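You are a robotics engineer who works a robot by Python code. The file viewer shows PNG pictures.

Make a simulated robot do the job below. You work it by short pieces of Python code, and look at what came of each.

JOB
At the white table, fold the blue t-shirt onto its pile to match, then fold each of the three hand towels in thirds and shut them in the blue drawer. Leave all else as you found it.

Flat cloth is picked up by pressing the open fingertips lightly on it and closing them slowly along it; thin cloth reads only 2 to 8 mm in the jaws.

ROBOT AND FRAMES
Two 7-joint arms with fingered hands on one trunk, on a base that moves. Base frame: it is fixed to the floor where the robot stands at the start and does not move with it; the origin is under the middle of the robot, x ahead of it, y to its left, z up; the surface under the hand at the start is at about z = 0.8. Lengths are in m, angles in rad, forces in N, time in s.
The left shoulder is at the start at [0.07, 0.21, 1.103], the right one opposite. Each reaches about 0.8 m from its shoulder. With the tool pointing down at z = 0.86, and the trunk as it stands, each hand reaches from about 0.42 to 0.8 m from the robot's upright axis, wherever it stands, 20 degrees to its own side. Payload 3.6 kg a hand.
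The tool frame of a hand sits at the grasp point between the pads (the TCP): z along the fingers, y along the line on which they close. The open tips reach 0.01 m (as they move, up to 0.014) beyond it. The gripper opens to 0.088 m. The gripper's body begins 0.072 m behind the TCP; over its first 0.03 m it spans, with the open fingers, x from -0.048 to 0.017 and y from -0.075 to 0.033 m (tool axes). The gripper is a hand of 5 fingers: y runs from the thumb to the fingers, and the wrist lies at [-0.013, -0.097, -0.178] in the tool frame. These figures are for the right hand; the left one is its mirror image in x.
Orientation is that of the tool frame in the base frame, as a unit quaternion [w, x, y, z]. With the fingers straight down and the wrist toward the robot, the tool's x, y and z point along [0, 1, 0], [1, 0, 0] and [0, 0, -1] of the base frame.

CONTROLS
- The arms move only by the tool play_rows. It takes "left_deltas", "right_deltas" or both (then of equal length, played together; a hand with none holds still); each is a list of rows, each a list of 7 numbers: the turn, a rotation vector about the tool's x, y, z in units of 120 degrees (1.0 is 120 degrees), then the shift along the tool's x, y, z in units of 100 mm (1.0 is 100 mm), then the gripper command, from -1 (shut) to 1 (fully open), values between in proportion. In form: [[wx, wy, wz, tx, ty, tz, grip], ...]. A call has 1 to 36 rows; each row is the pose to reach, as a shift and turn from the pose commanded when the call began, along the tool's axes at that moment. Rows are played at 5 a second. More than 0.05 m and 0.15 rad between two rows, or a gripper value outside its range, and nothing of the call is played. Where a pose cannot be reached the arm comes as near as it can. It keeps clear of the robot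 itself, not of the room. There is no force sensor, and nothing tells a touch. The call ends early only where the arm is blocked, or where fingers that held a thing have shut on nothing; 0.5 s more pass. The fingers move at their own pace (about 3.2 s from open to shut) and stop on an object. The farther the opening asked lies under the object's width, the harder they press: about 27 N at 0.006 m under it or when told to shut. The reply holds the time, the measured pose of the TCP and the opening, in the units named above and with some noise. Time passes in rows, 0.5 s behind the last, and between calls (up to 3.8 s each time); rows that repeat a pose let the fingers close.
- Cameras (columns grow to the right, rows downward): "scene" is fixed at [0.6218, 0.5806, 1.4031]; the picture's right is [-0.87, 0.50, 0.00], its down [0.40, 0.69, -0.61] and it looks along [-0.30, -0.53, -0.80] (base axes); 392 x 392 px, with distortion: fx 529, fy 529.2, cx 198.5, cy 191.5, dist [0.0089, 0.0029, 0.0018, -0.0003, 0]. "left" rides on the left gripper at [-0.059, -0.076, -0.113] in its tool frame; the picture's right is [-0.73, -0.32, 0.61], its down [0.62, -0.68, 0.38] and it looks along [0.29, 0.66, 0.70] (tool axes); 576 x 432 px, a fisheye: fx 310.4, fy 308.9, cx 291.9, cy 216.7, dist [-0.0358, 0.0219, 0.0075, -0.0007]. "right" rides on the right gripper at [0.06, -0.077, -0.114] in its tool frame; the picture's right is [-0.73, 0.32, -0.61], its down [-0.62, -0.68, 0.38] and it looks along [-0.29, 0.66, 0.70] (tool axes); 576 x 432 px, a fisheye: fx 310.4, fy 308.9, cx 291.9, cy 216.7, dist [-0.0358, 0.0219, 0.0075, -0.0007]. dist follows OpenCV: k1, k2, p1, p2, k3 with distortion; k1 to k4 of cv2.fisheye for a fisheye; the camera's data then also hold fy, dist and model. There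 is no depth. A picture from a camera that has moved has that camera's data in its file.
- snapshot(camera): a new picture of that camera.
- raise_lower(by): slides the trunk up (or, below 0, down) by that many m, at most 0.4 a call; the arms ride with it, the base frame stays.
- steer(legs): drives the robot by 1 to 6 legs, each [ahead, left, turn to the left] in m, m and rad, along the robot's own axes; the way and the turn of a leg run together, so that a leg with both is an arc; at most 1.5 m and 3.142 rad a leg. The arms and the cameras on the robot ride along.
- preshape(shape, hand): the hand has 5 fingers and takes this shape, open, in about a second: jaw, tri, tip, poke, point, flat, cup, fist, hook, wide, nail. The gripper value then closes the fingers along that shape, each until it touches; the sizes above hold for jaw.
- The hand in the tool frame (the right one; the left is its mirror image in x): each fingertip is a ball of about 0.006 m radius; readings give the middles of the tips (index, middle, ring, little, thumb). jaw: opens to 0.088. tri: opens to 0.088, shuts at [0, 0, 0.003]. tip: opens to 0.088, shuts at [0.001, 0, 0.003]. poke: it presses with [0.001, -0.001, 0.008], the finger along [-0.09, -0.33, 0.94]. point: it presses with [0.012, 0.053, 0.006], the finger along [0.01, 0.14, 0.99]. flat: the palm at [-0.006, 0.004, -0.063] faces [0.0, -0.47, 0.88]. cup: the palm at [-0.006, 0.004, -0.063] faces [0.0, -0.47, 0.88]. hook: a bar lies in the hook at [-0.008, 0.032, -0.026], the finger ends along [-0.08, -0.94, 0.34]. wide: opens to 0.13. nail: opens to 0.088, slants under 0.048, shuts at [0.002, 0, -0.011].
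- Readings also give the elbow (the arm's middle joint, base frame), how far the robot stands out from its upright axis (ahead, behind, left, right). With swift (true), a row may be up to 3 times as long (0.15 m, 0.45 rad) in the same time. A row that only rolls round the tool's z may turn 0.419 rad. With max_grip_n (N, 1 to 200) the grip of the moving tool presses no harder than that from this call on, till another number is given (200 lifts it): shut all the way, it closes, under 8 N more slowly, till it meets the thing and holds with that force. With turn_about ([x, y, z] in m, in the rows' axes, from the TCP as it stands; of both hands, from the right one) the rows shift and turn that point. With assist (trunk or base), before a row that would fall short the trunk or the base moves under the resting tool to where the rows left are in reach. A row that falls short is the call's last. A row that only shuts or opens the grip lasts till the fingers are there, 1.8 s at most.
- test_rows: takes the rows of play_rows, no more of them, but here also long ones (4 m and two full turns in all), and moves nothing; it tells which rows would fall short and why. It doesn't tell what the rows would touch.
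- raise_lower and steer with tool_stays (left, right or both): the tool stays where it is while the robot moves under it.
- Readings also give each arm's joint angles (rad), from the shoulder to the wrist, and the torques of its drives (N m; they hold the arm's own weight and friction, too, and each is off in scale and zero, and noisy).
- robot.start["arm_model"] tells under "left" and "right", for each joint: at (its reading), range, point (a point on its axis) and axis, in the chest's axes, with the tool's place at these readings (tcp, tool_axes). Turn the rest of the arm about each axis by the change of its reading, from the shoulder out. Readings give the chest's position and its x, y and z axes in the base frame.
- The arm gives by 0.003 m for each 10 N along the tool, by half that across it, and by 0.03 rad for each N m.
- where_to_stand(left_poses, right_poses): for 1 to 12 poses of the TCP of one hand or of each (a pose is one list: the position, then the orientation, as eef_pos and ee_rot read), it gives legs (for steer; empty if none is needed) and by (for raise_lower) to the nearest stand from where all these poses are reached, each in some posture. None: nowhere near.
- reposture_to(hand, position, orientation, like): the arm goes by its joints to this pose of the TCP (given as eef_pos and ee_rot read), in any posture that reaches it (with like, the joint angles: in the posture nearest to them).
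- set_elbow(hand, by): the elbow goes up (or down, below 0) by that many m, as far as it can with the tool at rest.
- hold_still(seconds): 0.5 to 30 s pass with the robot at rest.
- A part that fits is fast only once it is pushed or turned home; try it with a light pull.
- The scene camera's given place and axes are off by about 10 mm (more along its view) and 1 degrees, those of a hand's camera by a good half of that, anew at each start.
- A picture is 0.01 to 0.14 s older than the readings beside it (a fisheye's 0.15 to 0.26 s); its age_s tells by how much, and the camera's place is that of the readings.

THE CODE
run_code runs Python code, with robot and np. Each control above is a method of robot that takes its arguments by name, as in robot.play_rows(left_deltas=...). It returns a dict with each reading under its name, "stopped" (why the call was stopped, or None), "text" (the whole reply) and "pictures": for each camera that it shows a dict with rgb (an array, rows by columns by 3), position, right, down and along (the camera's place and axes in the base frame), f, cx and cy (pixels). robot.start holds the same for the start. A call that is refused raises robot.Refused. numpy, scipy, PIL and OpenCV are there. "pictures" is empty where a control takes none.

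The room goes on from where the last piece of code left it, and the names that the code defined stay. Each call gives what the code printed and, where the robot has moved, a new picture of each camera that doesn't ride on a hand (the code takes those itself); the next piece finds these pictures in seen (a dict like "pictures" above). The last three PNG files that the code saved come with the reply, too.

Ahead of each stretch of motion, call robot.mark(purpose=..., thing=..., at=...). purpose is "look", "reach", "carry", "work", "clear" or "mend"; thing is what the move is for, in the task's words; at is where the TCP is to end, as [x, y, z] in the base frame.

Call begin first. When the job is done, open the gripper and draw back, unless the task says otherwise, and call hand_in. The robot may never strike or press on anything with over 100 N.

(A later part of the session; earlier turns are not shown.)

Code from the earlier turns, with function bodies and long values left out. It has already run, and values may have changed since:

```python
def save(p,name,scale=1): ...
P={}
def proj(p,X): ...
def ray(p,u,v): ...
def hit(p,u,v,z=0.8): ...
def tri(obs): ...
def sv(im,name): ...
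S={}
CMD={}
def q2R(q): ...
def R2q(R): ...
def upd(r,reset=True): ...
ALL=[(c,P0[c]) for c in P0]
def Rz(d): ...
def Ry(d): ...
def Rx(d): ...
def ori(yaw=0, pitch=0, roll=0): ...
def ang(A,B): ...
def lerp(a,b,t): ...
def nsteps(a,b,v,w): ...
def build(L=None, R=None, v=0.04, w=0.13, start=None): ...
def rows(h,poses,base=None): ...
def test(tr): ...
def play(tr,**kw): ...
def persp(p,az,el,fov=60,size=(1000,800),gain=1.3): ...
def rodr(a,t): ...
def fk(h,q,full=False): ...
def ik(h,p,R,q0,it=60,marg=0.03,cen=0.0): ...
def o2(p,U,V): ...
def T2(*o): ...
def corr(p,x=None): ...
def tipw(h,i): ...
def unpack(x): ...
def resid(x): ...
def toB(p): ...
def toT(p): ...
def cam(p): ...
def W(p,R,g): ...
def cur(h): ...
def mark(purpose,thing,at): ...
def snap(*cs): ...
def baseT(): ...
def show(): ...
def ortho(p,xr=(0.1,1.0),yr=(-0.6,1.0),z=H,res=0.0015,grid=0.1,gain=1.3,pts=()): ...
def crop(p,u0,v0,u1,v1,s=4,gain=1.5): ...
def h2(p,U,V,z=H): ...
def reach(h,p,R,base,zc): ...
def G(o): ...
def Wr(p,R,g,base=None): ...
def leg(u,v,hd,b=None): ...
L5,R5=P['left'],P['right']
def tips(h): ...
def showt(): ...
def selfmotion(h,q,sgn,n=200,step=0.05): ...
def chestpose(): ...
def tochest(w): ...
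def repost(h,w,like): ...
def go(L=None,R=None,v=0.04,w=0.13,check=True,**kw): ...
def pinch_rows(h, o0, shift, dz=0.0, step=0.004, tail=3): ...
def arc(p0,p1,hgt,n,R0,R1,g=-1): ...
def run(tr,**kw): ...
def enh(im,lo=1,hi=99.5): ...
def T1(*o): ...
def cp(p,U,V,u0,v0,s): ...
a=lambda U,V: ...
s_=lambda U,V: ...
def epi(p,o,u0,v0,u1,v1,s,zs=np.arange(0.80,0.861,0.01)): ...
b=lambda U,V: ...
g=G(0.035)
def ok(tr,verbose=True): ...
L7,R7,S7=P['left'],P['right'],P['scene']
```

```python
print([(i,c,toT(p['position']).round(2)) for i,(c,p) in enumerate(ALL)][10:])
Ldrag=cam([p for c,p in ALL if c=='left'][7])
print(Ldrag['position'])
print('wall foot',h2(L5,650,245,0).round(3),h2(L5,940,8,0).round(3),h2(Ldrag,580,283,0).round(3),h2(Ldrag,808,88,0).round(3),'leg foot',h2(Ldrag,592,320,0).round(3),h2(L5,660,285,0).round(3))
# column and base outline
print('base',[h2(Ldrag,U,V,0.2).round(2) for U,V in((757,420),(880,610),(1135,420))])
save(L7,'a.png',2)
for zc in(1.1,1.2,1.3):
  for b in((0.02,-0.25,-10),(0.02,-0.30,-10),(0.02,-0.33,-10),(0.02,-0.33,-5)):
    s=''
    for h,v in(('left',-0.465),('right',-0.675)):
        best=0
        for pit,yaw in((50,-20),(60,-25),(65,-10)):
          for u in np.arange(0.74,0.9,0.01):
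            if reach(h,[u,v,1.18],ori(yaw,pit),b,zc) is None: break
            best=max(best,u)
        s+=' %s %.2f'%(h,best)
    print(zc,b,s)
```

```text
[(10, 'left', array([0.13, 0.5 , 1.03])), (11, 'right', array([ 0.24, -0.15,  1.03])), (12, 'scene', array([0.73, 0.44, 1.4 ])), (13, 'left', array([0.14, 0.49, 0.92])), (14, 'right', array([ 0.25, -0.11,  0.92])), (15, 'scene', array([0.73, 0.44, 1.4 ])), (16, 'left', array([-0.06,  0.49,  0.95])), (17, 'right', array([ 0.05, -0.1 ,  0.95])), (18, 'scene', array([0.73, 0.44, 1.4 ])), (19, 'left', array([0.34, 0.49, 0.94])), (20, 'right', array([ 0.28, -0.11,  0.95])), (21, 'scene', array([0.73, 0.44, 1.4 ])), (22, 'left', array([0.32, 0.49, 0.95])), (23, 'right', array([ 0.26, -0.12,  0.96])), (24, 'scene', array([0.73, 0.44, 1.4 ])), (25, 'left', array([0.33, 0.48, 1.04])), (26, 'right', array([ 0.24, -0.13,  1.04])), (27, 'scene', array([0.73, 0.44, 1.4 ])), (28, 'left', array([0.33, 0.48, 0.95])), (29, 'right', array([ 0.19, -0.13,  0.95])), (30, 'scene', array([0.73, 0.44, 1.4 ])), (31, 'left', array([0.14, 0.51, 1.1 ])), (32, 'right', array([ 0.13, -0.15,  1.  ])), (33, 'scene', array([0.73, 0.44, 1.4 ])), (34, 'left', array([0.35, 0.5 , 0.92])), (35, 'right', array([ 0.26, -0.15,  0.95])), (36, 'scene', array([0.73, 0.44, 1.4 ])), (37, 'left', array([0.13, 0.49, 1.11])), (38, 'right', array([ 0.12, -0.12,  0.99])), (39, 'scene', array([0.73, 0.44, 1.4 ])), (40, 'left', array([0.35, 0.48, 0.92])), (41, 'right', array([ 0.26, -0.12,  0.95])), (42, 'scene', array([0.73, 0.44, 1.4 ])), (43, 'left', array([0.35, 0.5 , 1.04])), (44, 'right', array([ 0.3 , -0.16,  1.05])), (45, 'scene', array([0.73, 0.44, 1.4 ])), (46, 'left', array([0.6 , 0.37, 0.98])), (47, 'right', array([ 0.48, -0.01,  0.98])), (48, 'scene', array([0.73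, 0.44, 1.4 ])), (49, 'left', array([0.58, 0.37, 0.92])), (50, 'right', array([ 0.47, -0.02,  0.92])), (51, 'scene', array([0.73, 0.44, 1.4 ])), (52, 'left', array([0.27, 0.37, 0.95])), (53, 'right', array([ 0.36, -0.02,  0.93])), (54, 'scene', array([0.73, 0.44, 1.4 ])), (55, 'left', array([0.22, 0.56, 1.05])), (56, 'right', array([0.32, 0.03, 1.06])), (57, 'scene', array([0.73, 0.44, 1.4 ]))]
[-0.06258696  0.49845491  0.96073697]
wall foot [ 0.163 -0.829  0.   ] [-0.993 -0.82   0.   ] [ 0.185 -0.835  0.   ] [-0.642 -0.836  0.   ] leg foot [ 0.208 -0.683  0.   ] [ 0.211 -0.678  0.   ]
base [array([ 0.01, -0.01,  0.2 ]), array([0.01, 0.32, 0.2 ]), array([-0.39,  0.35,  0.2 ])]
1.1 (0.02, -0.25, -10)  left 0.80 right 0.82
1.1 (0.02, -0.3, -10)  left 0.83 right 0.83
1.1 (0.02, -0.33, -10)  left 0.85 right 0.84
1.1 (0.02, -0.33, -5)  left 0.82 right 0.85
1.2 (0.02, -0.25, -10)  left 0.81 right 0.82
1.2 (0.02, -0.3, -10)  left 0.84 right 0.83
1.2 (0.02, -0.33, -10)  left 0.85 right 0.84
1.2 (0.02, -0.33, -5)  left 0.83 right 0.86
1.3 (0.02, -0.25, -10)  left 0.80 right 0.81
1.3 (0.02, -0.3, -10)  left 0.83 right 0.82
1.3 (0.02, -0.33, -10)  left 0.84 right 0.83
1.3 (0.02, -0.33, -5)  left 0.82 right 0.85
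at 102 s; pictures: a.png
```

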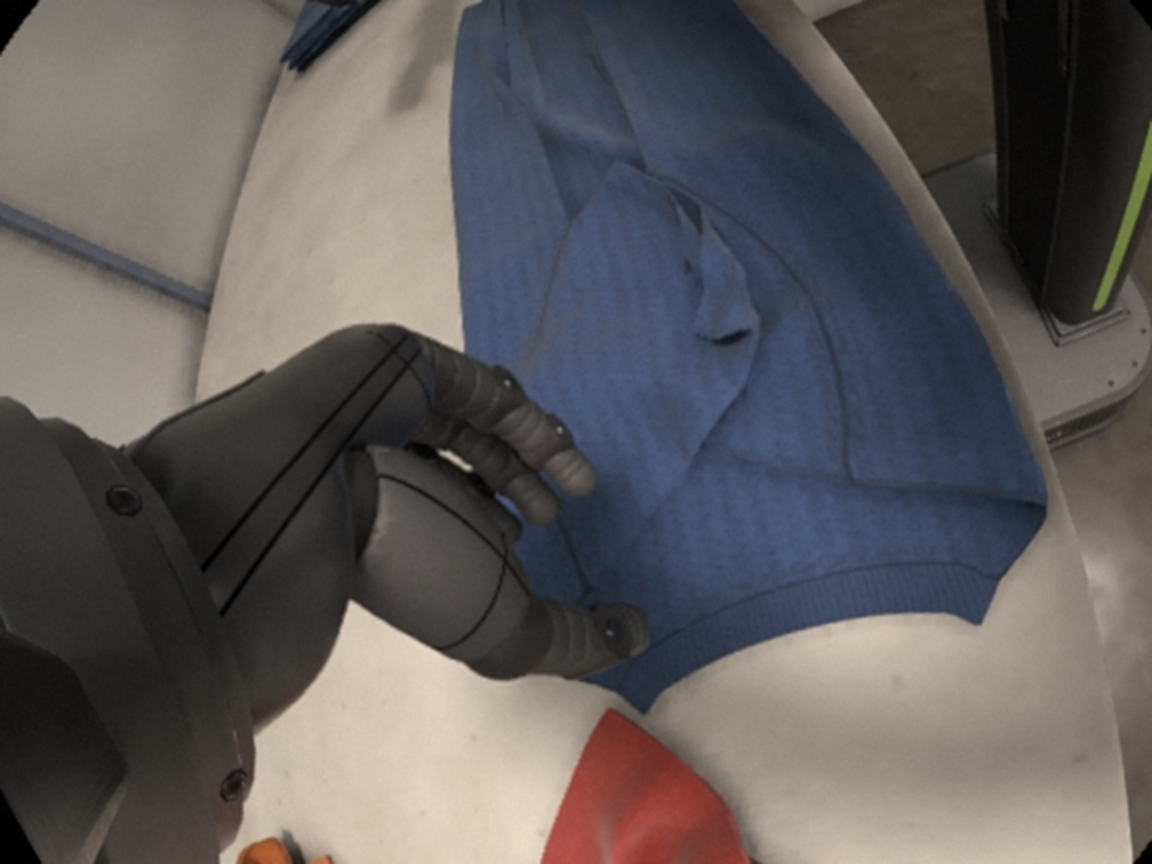

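```python
NAT={'left':[1.3,1.1,-1.8,1.8,1.2,-0.8,0.3],'right':[1.3,1.1,-1.8,1.8,1.2,-0.8,0.3]}
def simpath(h,pts,q0=None,n=4,verbose=False):
    # pts: (p,R,base,zc) in table coordinates
    q=np.array(q0 if q0 is not None else NAT[h],float);out=[];prev=None
    for k,(p,R,b,zc) in enumerate(pts):
        Rb=Rz(b[2]);w=[Rb.T@(np.array(p,float)-[b[0],b[1],zc]),Rb.T@R,0]
        seq=[w] if prev is None else [lerp(prev,w,(j+1)/n) for j in range(n)]
        worst=0
        for x in seq:
            q,e=ik(h,x[0],x[1],q,it=60,cen=0.15);worst=max(worst,e)
        el=Rb@fk(h,q,True)[2][3]+[b[0],b[1],zc]
        out.append((worst,q.copy(),el));prev=w
        if verbose: print(h,k,'%.3f'%worst,q.round(2),el.round(2))
    return out
def summ(o): return ' '.join('ok' if x[0]<0.002 else '%.3f'%x[0] for x in o)
for zc in(1.2,1.28):
  for A,B in(((-0.1,0.38,0),(-0.1,0.06,0)),((-0.1,0.25,20),(-0.1,-0.1,10)),((-0.08,0.2,45),(-0.08,-0.3,45)),((-0.12,0.2,35),(-0.12,-0.25,35))):
    for yl in(-90,90):
        l=simpath('left',[([0.195,0.53,0.81],ori(yl),A,zc),([0.2,0.235,1.08],ori(yl),A,zc),([0.2,0.235,1.08],ori(yl),B,zc),([0.22,-0.06,0.83],ori(yl),B,zc)])
        r=simpath('right',[([0.41,0.53,0.81],ori(90),A,zc),([0.41,0.235,1.08],ori(90),A,zc),([0.41,0.235,1.08],ori(90),B,zc),([0.43,-0.06,0.83],ori(90),B,zc)])
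        print(zc,A,B,yl,'L',summ(l),'| R',summ(r))
for b in((-0.08,-0.33,45),(-0.1,-0.3,35),(-0.05,-0.35,30),(-0.1,-0.25,20)):
  for zc in(1.2,1.28):
    print(b,zc,[ (yl,summ(simpath('left',[([0.22,-0.07,0.81],ori(yl),b,zc)]))) for yl in(45,60,75,90)],summ(simpath('right',[([0.42,-0.07,0.81],ori(90),b,zc)])))
```

```text
1.2 (-0.1, 0.38, 0) (-0.1, 0.06, 0) -90 L ok ok ok ok | R ok ok ok ok
1.2 (-0.1, 0.38, 0) (-0.1, 0.06, 0) 90 L 0.099 0.067 0.018 0.090 | R ok ok ok ok
1.2 (-0.1, 0.25, 20) (-0.1, -0.1, 10) -90 L ok ok ok ok | R ok ok 0.012 ok
1.2 (-0.1, 0.25, 20) (-0.1, -0.1, 10) 90 L 0.029 0.036 0.052 0.056 | R ok ok 0.012 ok
1.2 (-0.08, 0.2, 45) (-0.08, -0.3, 45) -90 L ok ok 0.058 0.008 | R ok ok 0.027 0.129
1.2 (-0.08, 0.2, 45) (-0.08, -0.3, 45) 90 L ok 0.055 ok ok | R ok ok 0.027 0.129
1.2 (-0.12, 0.2, 35) (-0.12, -0.25, 35) -90 L ok ok 0.030 ok | R ok ok 0.044 ok
1.2 (-0.12, 0.2, 35) (-0.12, -0.25, 35) 90 L ok 0.045 ok ok | R ok ok 0.044 ok
1.28 (-0.1, 0.38, 0) (-0.1, 0.06, 0) -90 L ok ok 0.002 ok | R ok ok ok ok
1.28 (-0.1, 0.38, 0) (-0.1, 0.06, 0) 90 L 0.092 0.091 0.038 0.087 | R ok ok ok ok
1.28 (-0.1, 0.25, 20) (-0.1, -0.1, 10) -90 L ok ok ok ok | R ok ok 0.010 ok
1.28 (-0.1, 0.25, 20) (-0.1, -0.1, 10) 90 L 0.023 0.049 0.048 0.059 | R ok ok 0.010 ok
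1.28 (-0.08, 0.2, 45) (-0.08, -0.3, 45) -90 L ok ok 0.038 ok | R ok ok 0.026 0.097
1.28 (-0.08, 0.2, 45) (-0.08, -0.3, 45) 90 L ok 0.080 0.003 ok | R ok ok 0.026 0.097
1.28 (-0.12, 0.2, 35) (-0.12, -0.25, 35) -90 L ok ok 0.008 ok | R ok ok 0.044 ok
1.28 (-0.12, 0.2, 35) (-0.12, -0.25, 35) 90 L ok 0.060 ok ok | R ok ok 0.044 ok
(-0.08, -0.33, 45) 1.2 [(45, 'ok'), (60, 'ok'), (75, 'ok'), (90, 'ok')] ok
(-0.08, -0.33, 45) 1.28 [(45, 'ok'), (60, 'ok'), (75, 'ok'), (90, 'ok')] ok
(-0.1, -0.3, 35) 1.2 [(45, 'ok'), (60, 'ok'), (75, 'ok'), (90, 'ok')] ok
(-0.1, -0.3, 35) 1.28 [(45, 'ok'), (60, 'ok'), (75, 'ok'), (90, 'ok')] ok
(-0.05, -0.35, 30) 1.2 [(45, 'ok'), (60, 'ok'), (75, '0.003'), (90, '0.021')] ok
(-0.05, -0.35, 30) 1.28 [(45, 'ok'), (60, 'ok'), (75, 'ok'), (90, '0.015')] ok
(-0.1, -0.25, 20) 1.2 [(45, 'ok'), (60, '0.003'), (75, '0.021'), (90, '0.038')] ok
(-0.1, -0.25, 20) 1.28 [(45, 'ok'), (60, 'ok'), (75, '0.015'), (90, '0.033')] ok
at 102 s; pictures: none, as the robot has not moved
```

```python
mark('reach','the blue t-shirt: both shoulders',[0.405,0.525,0.88])
upd(robot.steer(legs=[leg(-0.09,0.39,0)]));show()
g=G(0.033)
go([W([0.186,0.528,0.87],ori(-90),g)],[W([0.405,0.51,0.89],ori(90),g)],w=0.14);show()
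snap('left','right')
sv(ortho(P['left'],xr=(0.12,0.5),yr=(0.35,0.7),res=0.0005,z=0.803,grid=0.05,gain=1.6),'a.png')
sv(ortho(P['right'],xr=(0.12,0.5),yr=(0.35,0.7),res=0.0005,z=0.803,grid=0.05,gain=1.6),'b.png')
save(P['right'],'right.png',2)
```

```text
t 103.7 stopped None baseT [-0.092  0.394  0.461] chest z 1.2036
left [0.1989 0.7474 0.9298] cmd [0.1989 0.7474 0.9298] angerr 0.000 open 0.0351 q [1.552, 1.834, -1.857, 2.264, 1.756, -1.016, -0.925] elbow [-0.08  0.91  1.2 ]
right [0.318  0.2474 0.9514] cmd [0.318  0.2474 0.9514] angerr 0.000 open 0.0351 q [1.637, 1.138, -1.941, 2.356, 0.92, -0.813, 0.768] elbow [ 0.13 -0.08  1.2 ]
t 106.6 stopped None baseT [-0.092  0.394  0.347] chest z 1.2039
left [0.186  0.528  0.8702] cmd [0.186 0.528 0.87 ] angerr 0.004 open 0.0336 q [1.365, 1.187, -2.019, 2.405, 1.271, -0.602, -0.4] elbow [0.11 0.88 1.16]
right [0.4063 0.5089 0.8905] cmd [0.405 0.51  0.89 ] angerr 0.004 open 0.0336 q [1.408, 0.161, -1.775, 1.295, 1.831, -0.73, -0.595] elbow [0.28 0.16 1.15]
at 107 s; pictures: scene, a.png, b.png, right.png
```

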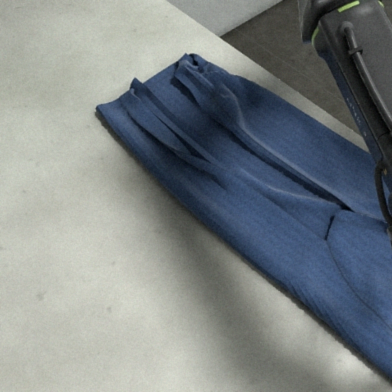

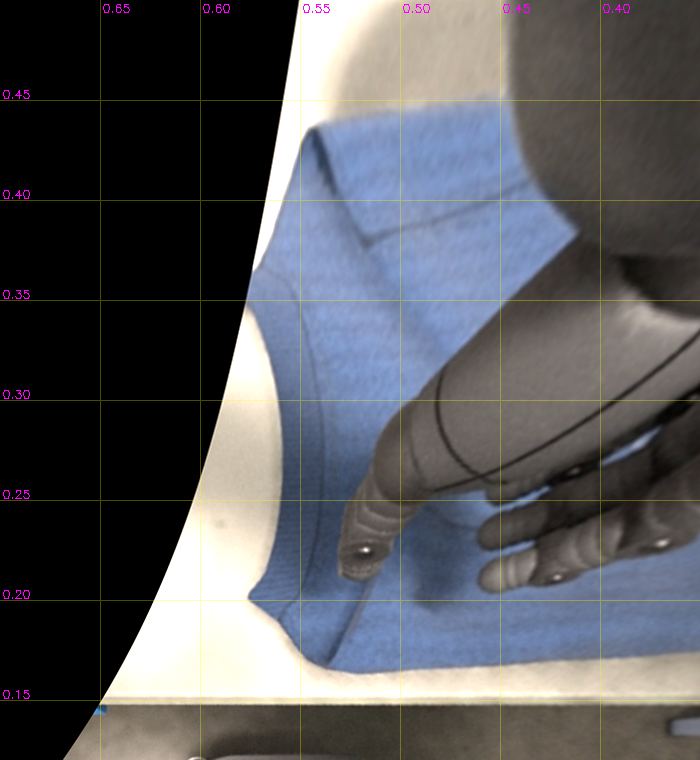

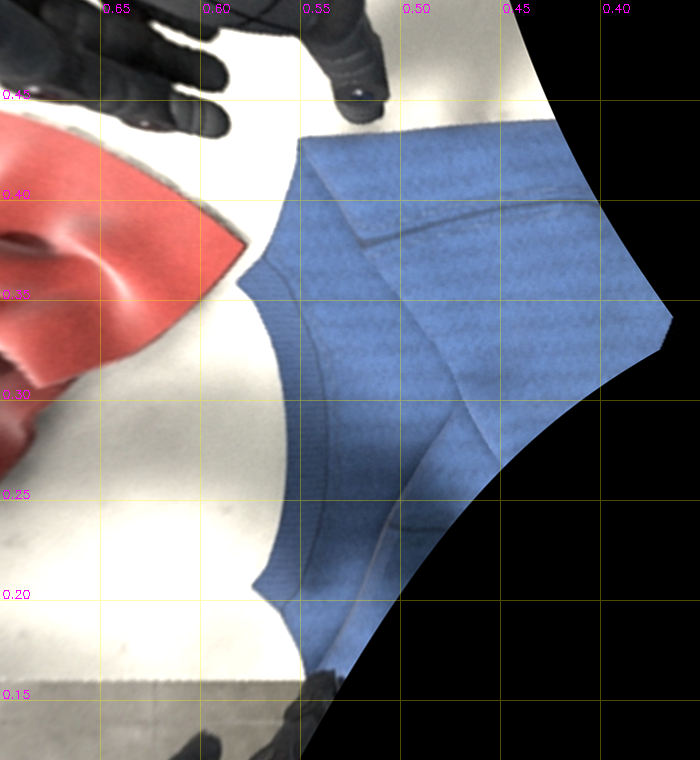

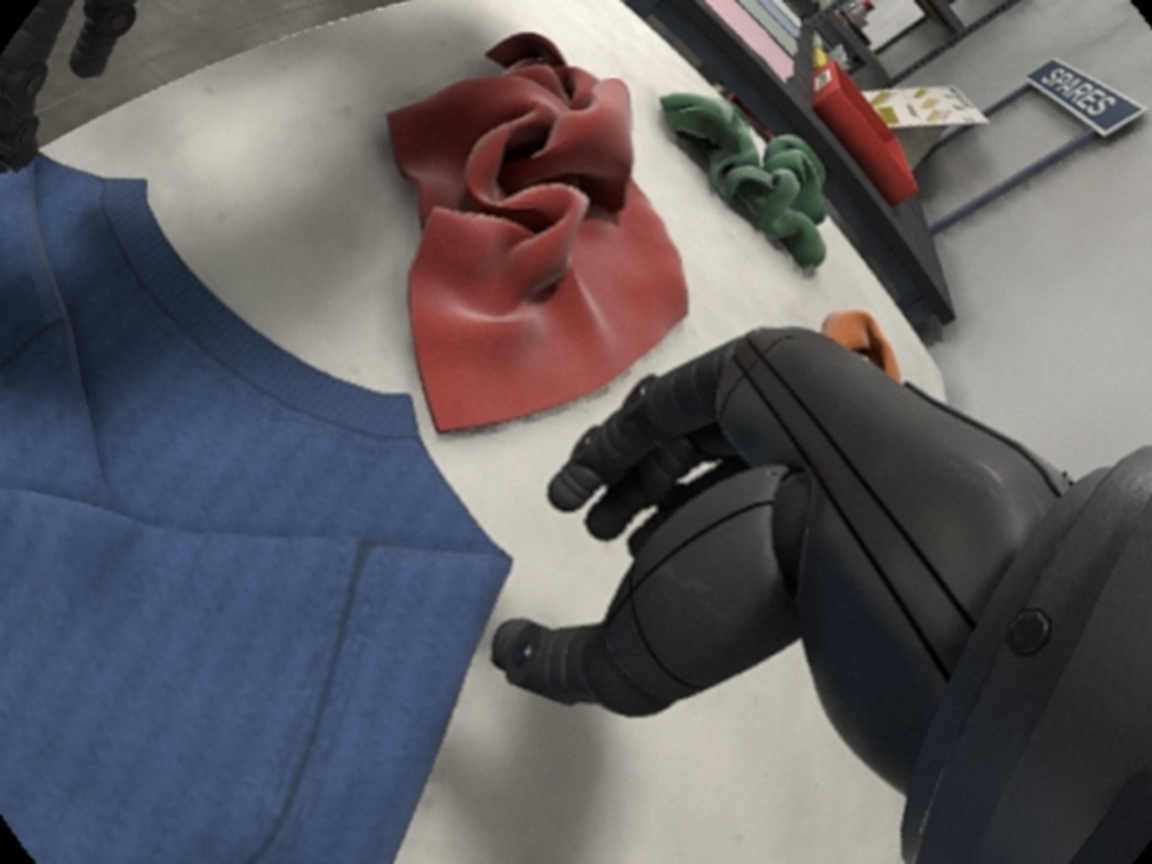

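```python
mark('reach','the blue t-shirt: both shoulders',[0.402,0.5235,0.809])
go([W([0.187,0.5235,0.823],ori(-90),g),W([0.187,0.5235,0.8085],ori(-90),g)],[W([0.401,0.5245,0.823],ori(90),g),W([0.401,0.5245,0.8085],ori(90),g)],v=[0.025,0.006])
show();showt()
mark('work','pinch the blue t-shirt',[0.402,0.51,0.809])
play({'left':pinch_rows('left',0.033,0.8,0,0.004,4),'right':pinch_rows('right',0.033,-0.8,0,0.004,4)},max_grip_n=15)
show()
snap('left','right')
sv(np.hstack([enh(crop(P['left'],200,160,440,400,3,1)),enh(crop(P['right'],160,160,400,400,3,1))]),'a.png')
```

```text
t 108.4 stopped None baseT [-0.092  0.394  0.347] chest z 1.2034
left [0.1874 0.5219 0.812 ] cmd [0.187  0.5235 0.8085] angerr 0.010 open 0.0336 q [1.22, 1.086, -2.044, 2.255, 1.147, -0.483, -0.389] elbow [0.13 0.86 1.13]
right [0.4018 0.5233 0.8116] cmd [0.401  0.5245 0.8085] angerr 0.003 open 0.0339 q [1.244, 0.052, -1.798, 1.086, 1.824, -0.665, -0.737] elbow [0.27 0.2  1.1 ]
left tips z [0.8101 0.8101 0.8121 0.8222 0.8085] local z [0.0021, 0.0021, 0.0001, -0.0099, 0.0033] tq [5.56, 2.16, 0.94, 1.31, -0.03, -0.69, -0.11]
right tips z [0.8089 0.8078 0.8113 0.8218 0.8093] local z [0.0026, 0.0038, 0.0003, -0.0102, 0.0024] tq [11.2, -1.75, 2.54, 0.13, -0.09, -0.09, 0.0]
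t 110.9 stopped None baseT [-0.092  0.394  0.347] chest z 1.2032
left [0.1873 0.5111 0.812 ] cmd [0.187  0.5119 0.8085] angerr 0.005 open 0.0093 q [1.197, 1.051, -2.016, 2.26, 1.087, -0.508, -0.312] elbow [0.13 0.86 1.13]
right [0.4017 0.5128 0.8111] cmd [0.401  0.5129 0.8085] angerr 0.004 open 0.0072 q [1.243, 0.093, -1.792, 1.124, 1.819, -0.66, -0.74] elbow [0.27 0.18 1.1 ]
at 111 s; pictures: scene, a.png
```

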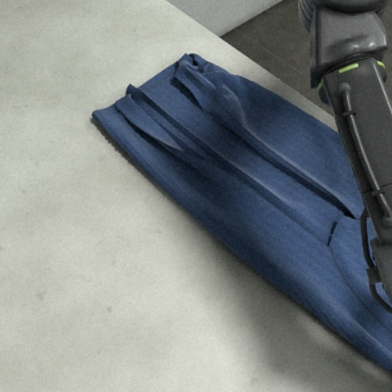

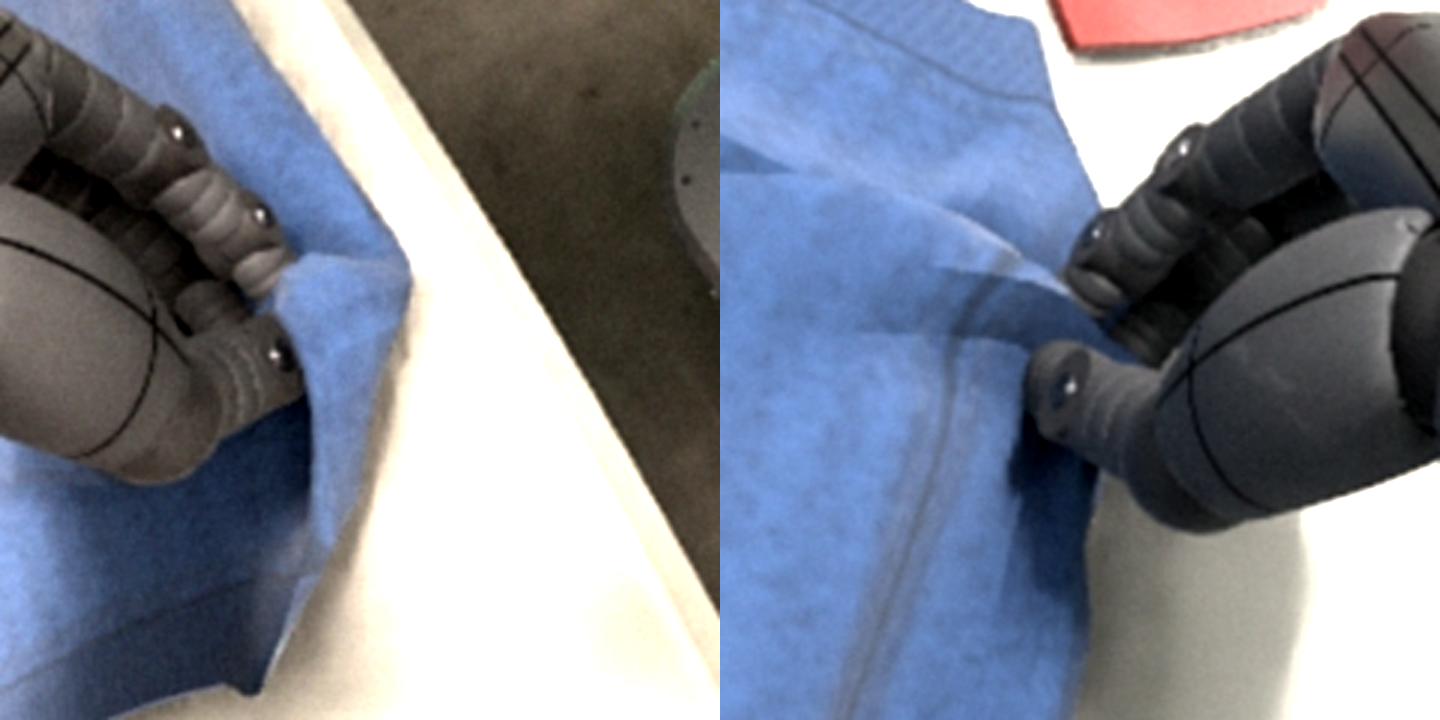

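```python
mark('work','the blue t-shirt: fold the collar half onto the hem',[0.415,0.235,1.05])
go([W([0.188,0.505,0.83],ori(-90),-1),W([0.195,0.38,0.945],ori(-90),-1),W([0.203,0.235,1.055],ori(-90),-1)],[W([0.402,0.506,0.83],ori(90),-1),W([0.409,0.38,0.945],ori(90),-1),W([0.417,0.235,1.055],ori(90),-1)],v=[0.012,0.028,0.028])
show()
snap('left','right','scene')
save(P['left'],'left.png',2);save(P['right'],'right.png',2)
```

```text
t 115.9 stopped None baseT [-0.092  0.394  0.347] chest z 1.2026
left [0.2035 0.2324 1.0537] cmd [0.203 0.235 1.055] angerr 0.003 open 0.0052 q [1.599, 0.122, -1.492, 2.04, 1.388, -1.028, 0.408] elbow [0.28 0.61 1.21]
right [0.4172 0.2327 1.0547] cmd [0.417 0.235 1.055] angerr 0.005 open 0.0029 q [1.672, 0.899, -1.614, 1.634, 2.136, -1.178, -0.923] elbow [ 0.19 -0.04  1.22]
at 116 s; pictures: scene, left.png, right.png
```

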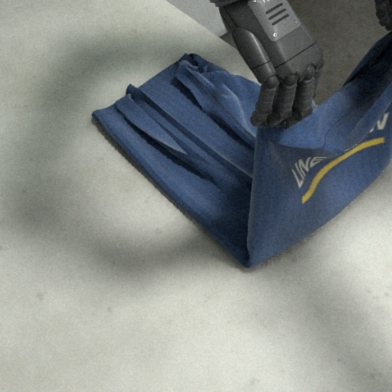

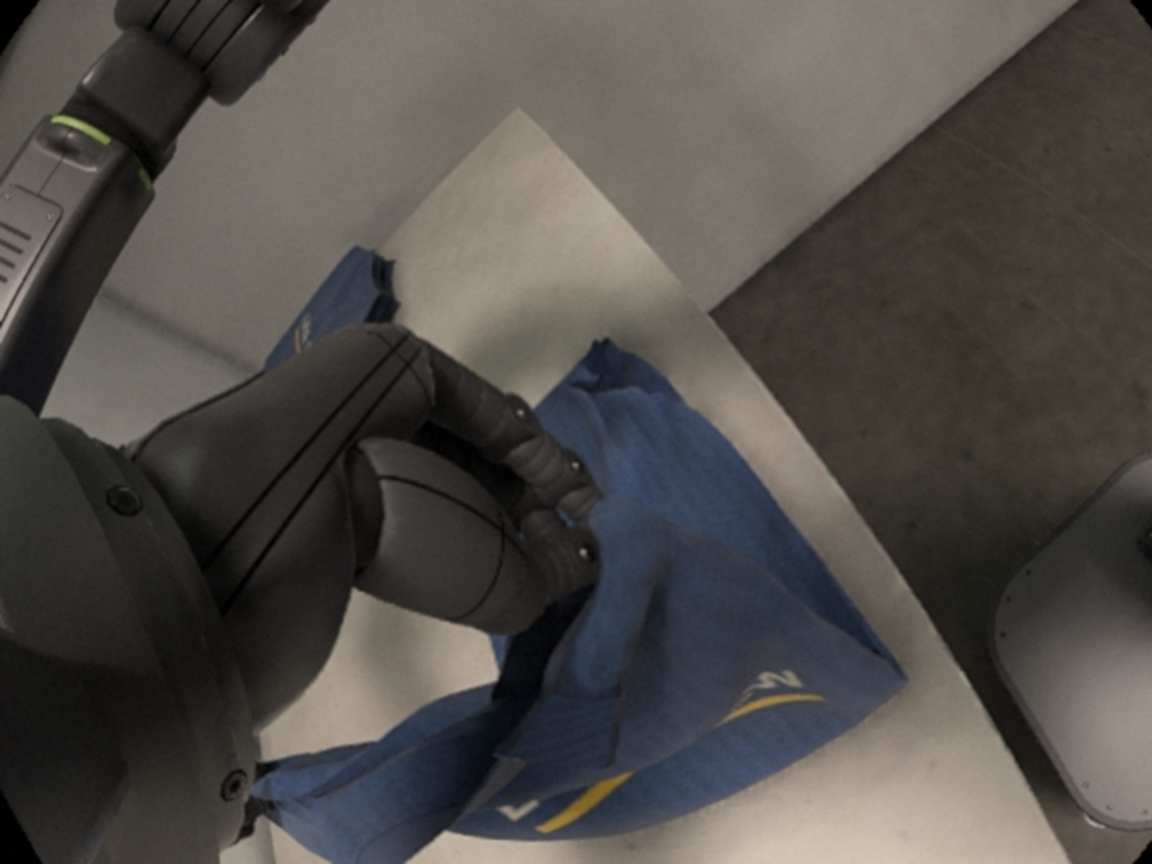

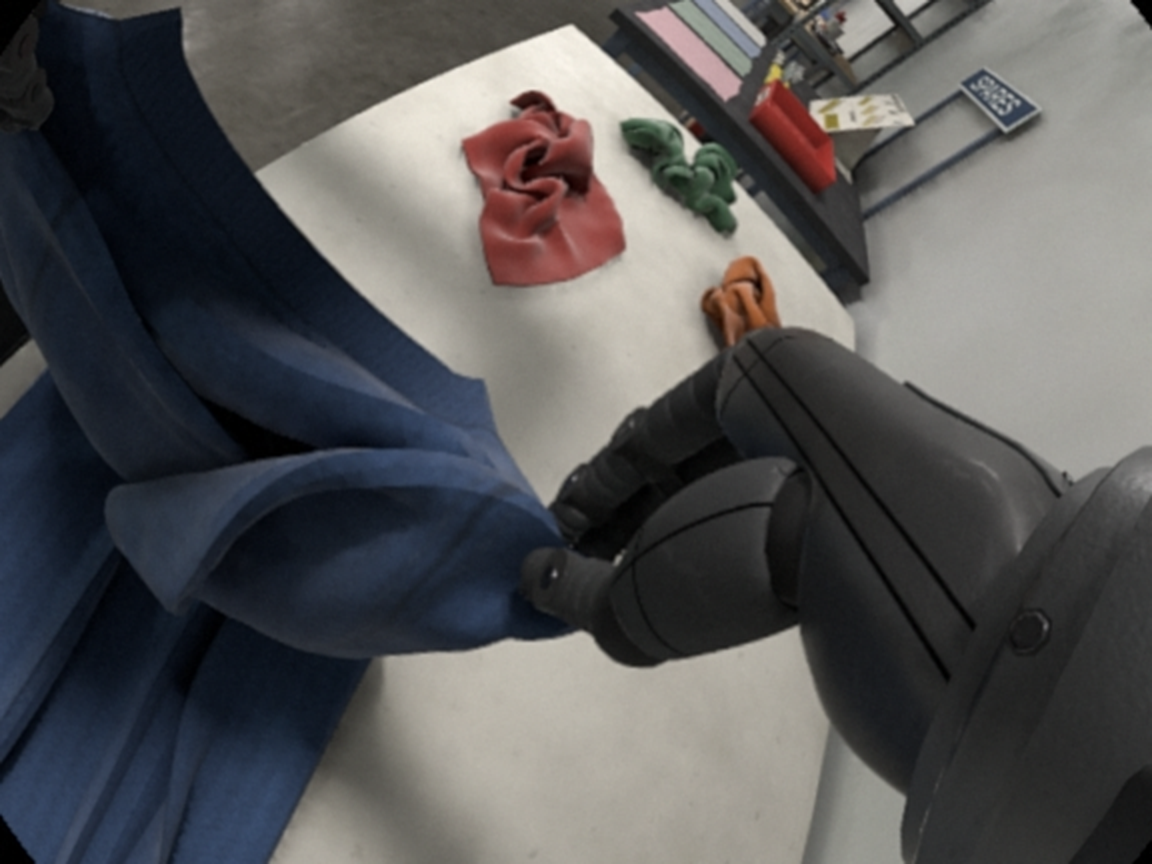

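```python
A=baseT()
for B in((-0.1,0.06,0),(-0.1,-0.05,0),(-0.1,-0.15,0),(-0.15,-0.1,0),(-0.1,-0.15,15),(-0.1,-0.25,20)):
  for th in(45,60,75):
    zc=1.2
    l=simpath('left',[([0.203,0.235,1.055],ori(-90),A,zc),([0.205,0.17,1.0],Rx(th*.3)@ori(-90),A,zc),([0.205,0.17,1.0],Rx(th*.3)@ori(-90),B,zc),([0.21,0.07,0.93],Rx(th)@ori(-90),B,zc),([0.217,-0.02,0.865],Rx(th)@ori(-90),B,zc)],S['left_joint angles'])
    r=simpath('right',[([0.417,0.235,1.055],ori(90),A,zc),([0.42,0.17,1.0],Rx(th*.3)@ori(90),A,zc),([0.42,0.17,1.0],Rx(th*.3)@ori(90),B,zc),([0.425,0.07,0.93],Rx(th)@ori(90),B,zc),([0.431,-0.02,0.865],Rx(th)@ori(90),B,zc)],S['right_joint angles'])
    print(B,th,'L',summ(l),l[-1][1].round(1),l[-1][2].round(2),'| R',summ(r),r[-1][2].round(2))
```

```text
(-0.1, 0.06, 0) 45 L ok ok ok ok ok [ 1.6 -0.2 -2.   1.6  1.6 -1.2  0.2] [0.26 0.18 1.2 ] | R ok ok ok ok ok [ 0.16 -0.27  0.99]
(-0.1, 0.06, 0) 60 L ok ok ok ok 0.009 [ 1.6 -0.4 -2.1  1.4  1.8 -1.4  0.2] [0.25 0.13 1.19] | R ok ok ok ok 0.004 [ 0.18 -0.26  1.01]
(-0.1, 0.06, 0) 75 L ok ok ok 0.007 0.067 [ 1.7 -0.4 -2.2  1.5  1.9 -1.4  0.1] [0.25 0.14 1.21] | R ok ok ok ok 0.041 [ 0.15 -0.26  0.98]
(-0.1, -0.05, 0) 45 L ok ok ok ok ok [ 1.7  0.1 -2.1  2.   1.5 -1.2  0.3] [0.28 0.17 1.21] | R ok ok ok ok ok [ 0.17 -0.31  0.98]
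(-0.1, -0.05, 0) 60 L ok ok ok ok ok [ 1.7 -0.1 -2.2  1.8  1.7 -1.3  0.2] [0.27 0.1  1.22] | R ok ok ok ok ok [ 0.18 -0.28  0.97]
(-0.1, -0.05, 0) 75 L ok ok ok ok ok [ 1.7 -0.4 -2.4  1.6  1.9 -1.4  0.2] [0.25 0.03 1.22] | R ok ok ok ok 0.021 [ 0.18 -0.29  0.98]
(-0.1, -0.15, 0) 45 L ok ok ok ok ok [ 1.7  0.5 -2.2  2.2  1.3 -1.2  0.2] [0.25 0.17 1.21] | R ok ok 0.032 ok ok [ 0.19 -0.35  0.99]
(-0.1, -0.15, 0) 60 L ok ok ok ok ok [ 1.7  0.2 -2.3  2.1  1.5 -1.2  0.3] [0.27 0.09 1.23] | R ok ok 0.022 ok ok [ 0.2  -0.31  1.  ]
(-0.1, -0.15, 0) 75 L ok ok ok ok ok [ 1.7 -0.1 -2.4  1.9  1.7 -1.3  0.2] [0.27 0.02 1.23] | R ok ok 0.012 0.013 0.037 [ 0.21 -0.28  1.03]
(-0.15, -0.1, 0) 45 L ok ok ok ok ok [ 1.6  0.3 -2.1  1.9  1.5 -1.2  0.1] [0.22 0.17 1.21] | R ok ok 0.121 0.004 ok [ 0.19 -0.26  1.06]
(-0.15, -0.1, 0) 60 L ok ok ok ok ok [ 1.7  0.  -2.3  1.8  1.6 -1.3  0.1] [0.22 0.1  1.23] | R ok ok 0.017 0.011 0.025 [ 0.18 -0.26  1.05]
(-0.15, -0.1, 0) 75 L ok ok ok ok ok [ 1.7 -0.2 -2.4  1.6  1.8 -1.4  0. ] [0.22 0.03 1.22] | R ok ok 0.013 0.032 0.074 [ 0.15 -0.28  1.  ]
(-0.1, -0.15, 15) 45 L ok ok ok ok ok [ 1.7  0.2 -2.1  2.   1.4 -1.2  0. ] [0.2  0.17 1.21] | R ok ok ok ok ok [ 0.2  -0.37  0.95]
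(-0.1, -0.15, 15) 60 L ok ok ok ok ok [ 1.7 -0.1 -2.3  1.8  1.6 -1.3  0.1] [0.22 0.1  1.23] | R ok ok ok ok ok [ 0.18 -0.34  0.94]
(-0.1, -0.15, 15) 75 L ok ok ok ok ok [ 1.7 -0.3 -2.4  1.7  1.7 -1.4  0.1] [0.22 0.03 1.22] | R ok ok ok ok ok [ 0.2  -0.31  0.95]
(-0.1, -0.25, 20) 45 L ok ok ok ok ok [ 1.6  0.4 -2.1  2.   1.4 -1.2 -0.2] [0.14 0.16 1.21] | R ok ok 0.008 ok ok [ 0.23 -0.41  0.96]
(-0.1, -0.25, 20) 60 L ok ok ok ok ok [ 1.7  0.1 -2.3  1.9  1.4 -1.2 -0.1] [0.18 0.09 1.23] | R ok ok ok ok ok [ 0.2  -0.37  0.95]
(-0.1, -0.25, 20) 75 L ok ok ok ok ok [ 1.7 -0.1 -2.4  1.8  1.5 -1.3 -0. ] [0.2  0.02 1.23] | R ok ok ok ok ok [ 0.22 -0.33  0.98]
at 116 s; pictures: none, as the robot has not moved
```

```python
go([W([0.205,0.185,1.015],Rx(20)@ori(-90),-1)],[W([0.42,0.185,1.015],Rx(20)@ori(90),-1)],v=0.025)
keep={h:CMD[h] for h in CMD}
r=upd(robot.steer(legs=[leg(-0.1,-0.14,15)],tool_stays='both'));show()
print(r['text'][:200] if r['stopped'] else '')
snap('left','right','scene')
save(P['left'],'left.png',2);save(P['right'],'right.png',2)
```

```text
t 129.8 stopped None baseT [-0.096 -0.13  15.53 ] chest z 1.2038
left [0.2032 0.1992 1.0139] cmd [0.2032 0.1992 1.0139] angerr 0.000 open 0.0049 q [1.599, 1.192, -1.56, 2.169, 1.819, -1.401, -0.873] elbow [-0.03  0.39  1.21]
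right [0.4185 0.2025 1.0143] cmd [0.4185 0.2025 1.0143] angerr 0.000 open 0.0032 q [1.539, 0.051, -1.716, 1.045, 2.173, -0.52, -0.674] elbow [ 0.32 -0.22  1.19]
at 130 s; pictures: scene, left.png, right.png
```

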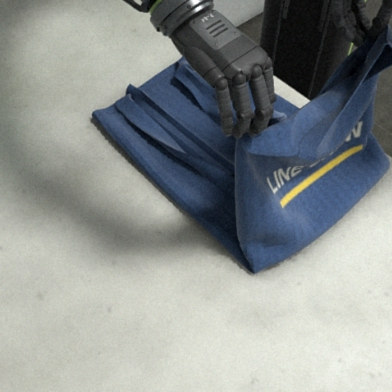

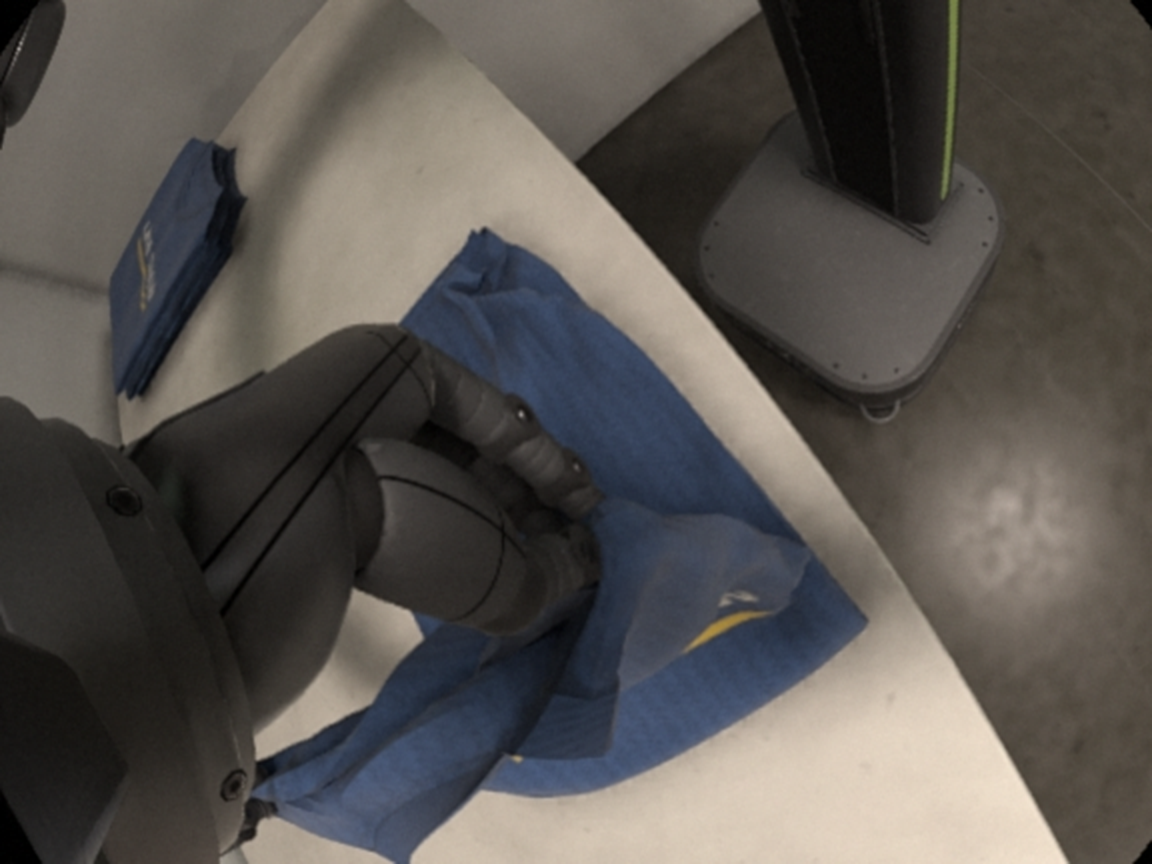

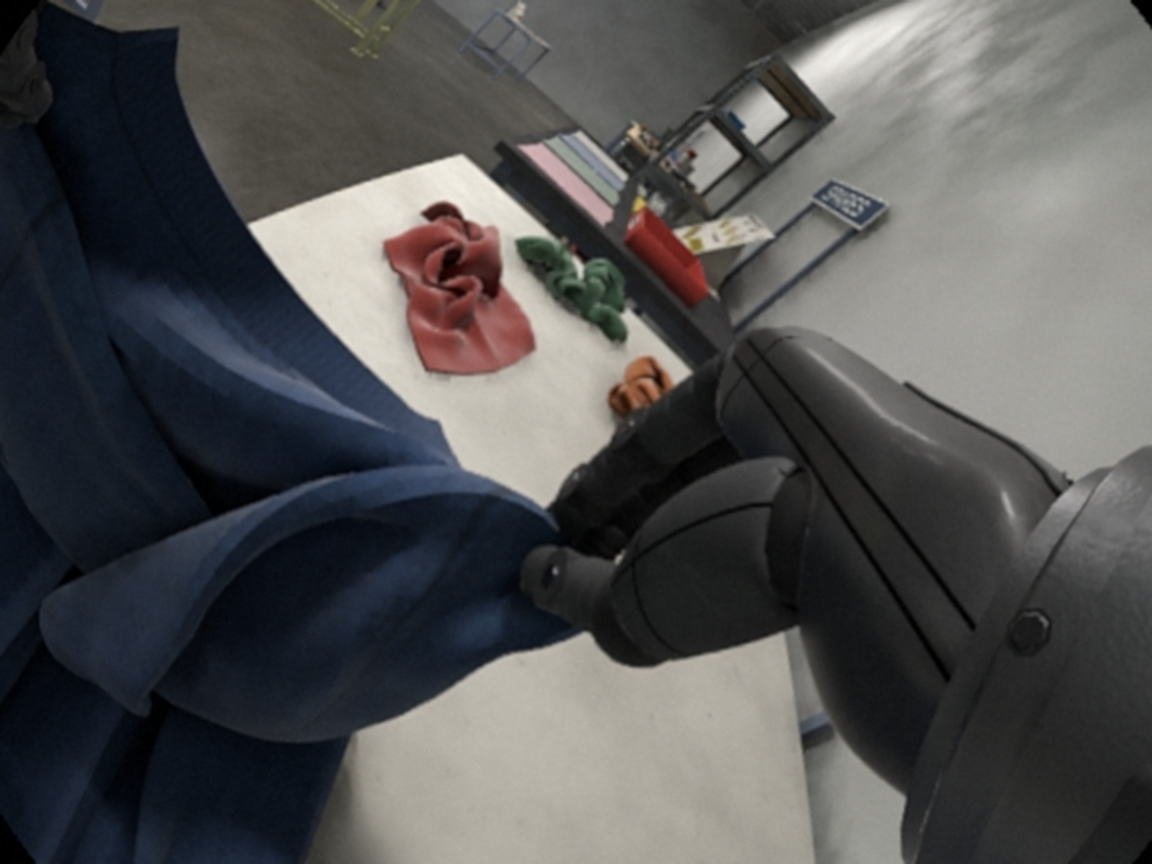

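```python
go([W([0.203,0.10,0.975],Rx(78)@ori(-90),-1)],[W([0.433,0.10,0.975],Rx(78)@ori(90),-1)],v=0.02,w=0.11)
show()
snap('left','right','scene')
save(P['left'],'left.png',2);save(P['right'],'right.png',2);save(P['scene'],'scene.png',2)
```

```text
t 132.6 stopped None baseT [-0.096 -0.13  15.53 ] chest z 1.2033
left [0.2034 0.0991 0.9753] cmd [0.203 0.1   0.975] angerr 0.004 open 0.0052 q [2.059, -0.038, -2.327, 2.098, 1.733, -1.41, 0.014] elbow [0.19 0.13 1.33]
right [0.4325 0.0985 0.9748] cmd [0.433 0.1   0.975] angerr 0.005 open 0.0035 q [0.616, 0.112, -0.627, 1.014, 2.608, -0.969, -2.012] elbow [ 0.22 -0.28  0.97]
at 133 s; pictures: scene, left.png, right.png, scene.png
```

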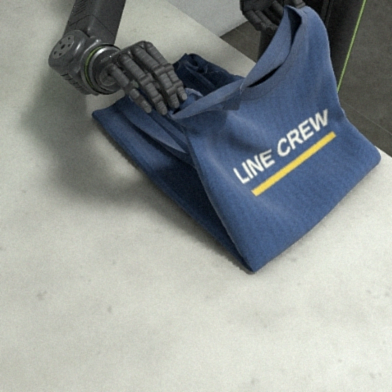

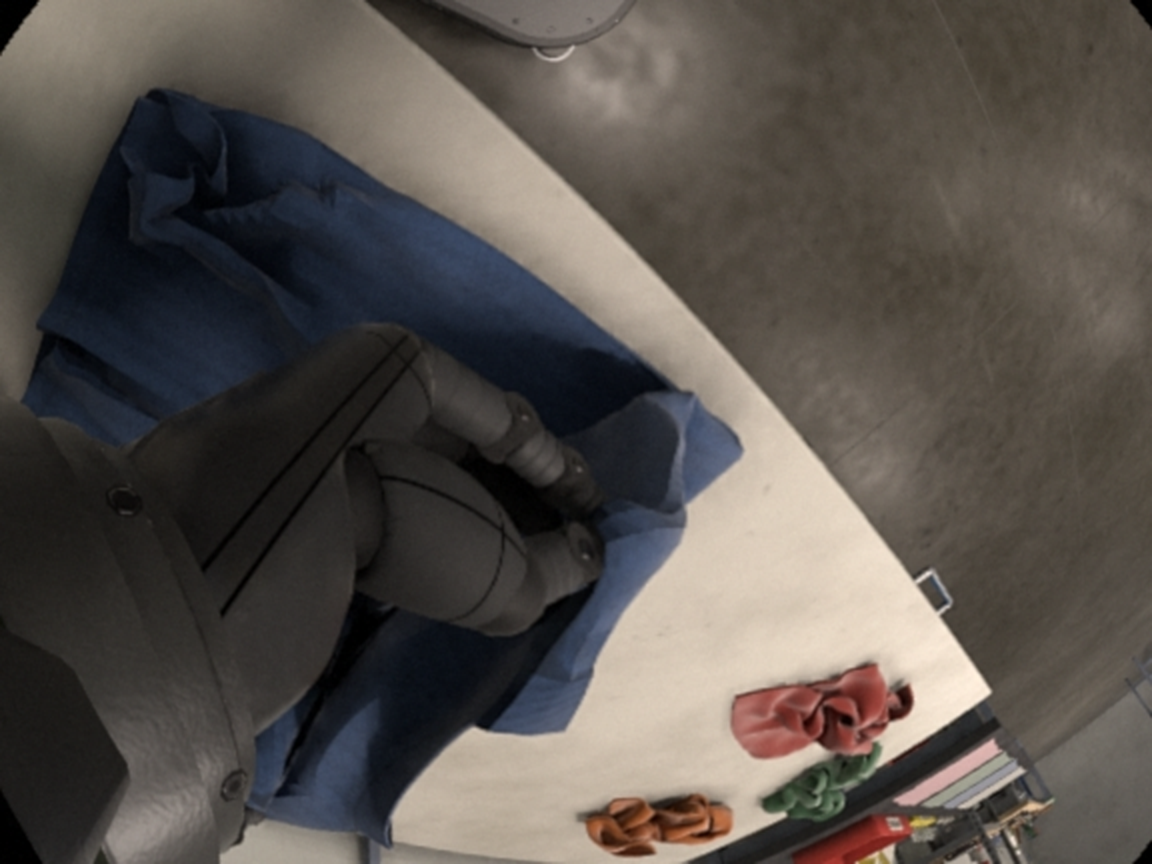

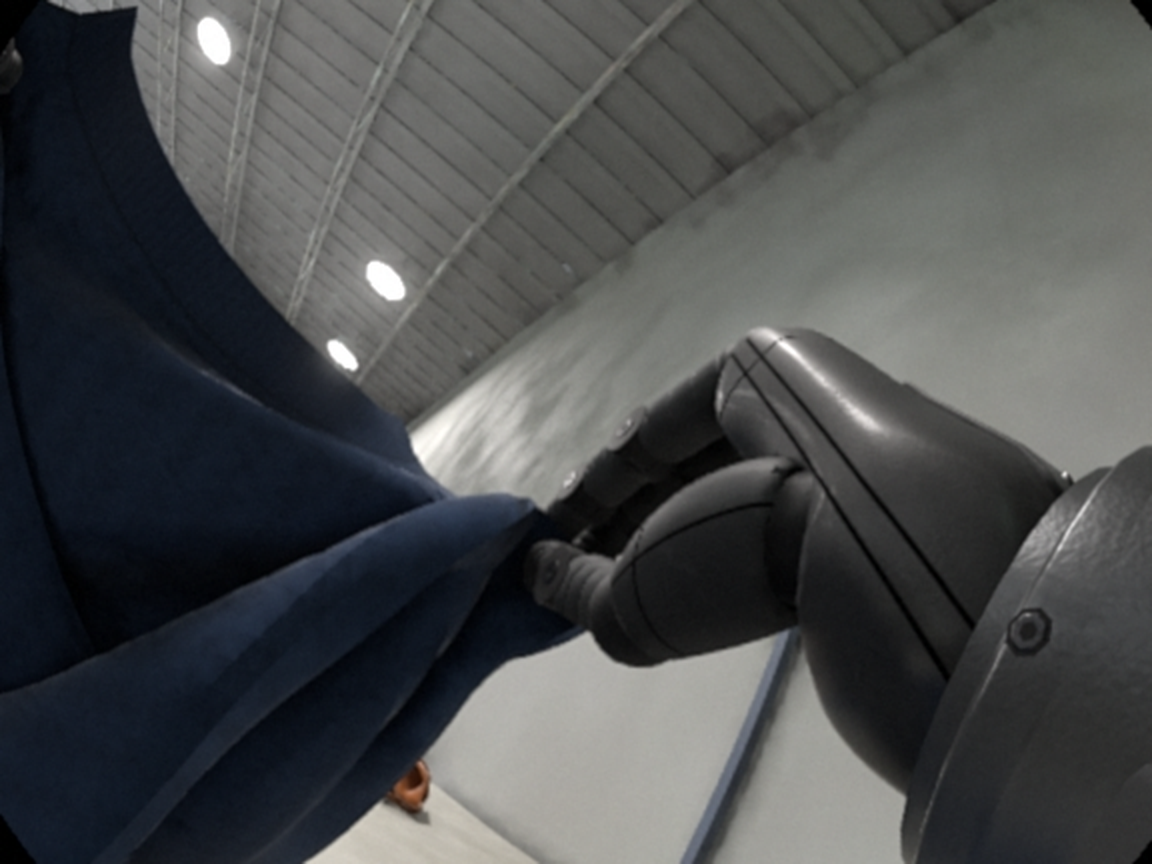

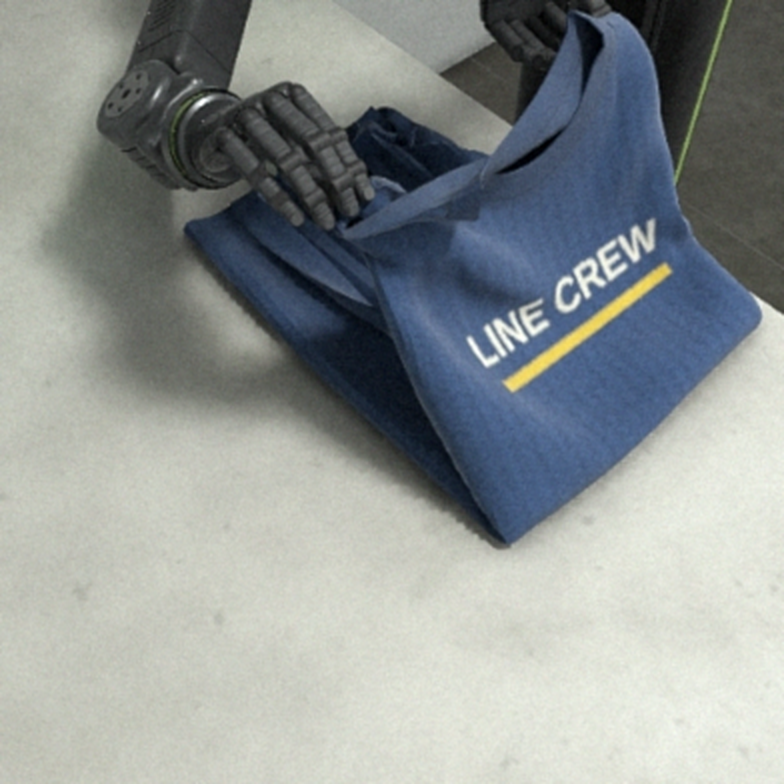

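```python
go([W([0.207,0.04,0.95],Rx(77)@ori(-90),-1),W([0.211,-0.005,0.921],Rx(75)@ori(-90),-1)],[W([0.435,0.04,0.95],Rx(77)@ori(90),-1),W([0.437,-0.005,0.921],Rx(75)@ori(90),-1)],v=0.018)
show()
snap('left','right','scene')
save(P['left'],'left.png',2);save(P['scene'],'scene.png',2)
sv(ortho(P['scene'],xr=(0.1,0.6),yr=(-0.2,0.4),res=0.0007,z=0.803,grid=0.05,gain=1.5),'a.png')
```

```text
t 134.9 stopped None baseT [-0.096 -0.13  15.53 ] chest z 1.2038
left [ 0.2106 -0.0071  0.921 ] cmd [ 0.211 -0.005  0.921] angerr 0.003 open 0.0052 q [1.876, -0.326, -2.269, 1.792, 1.808, -1.412, 0.056] elbow [0.21 0.05 1.27]
right [ 0.4369 -0.0066  0.9206] cmd [ 0.437 -0.005  0.921] angerr 0.006 open 0.0035 q [0.469, 0.257, -0.457, 1.049, 2.503, -1.161, -1.955] elbow [ 0.2  -0.34  0.95]
at 135 s; pictures: scene, left.png, scene.png, a.png
```

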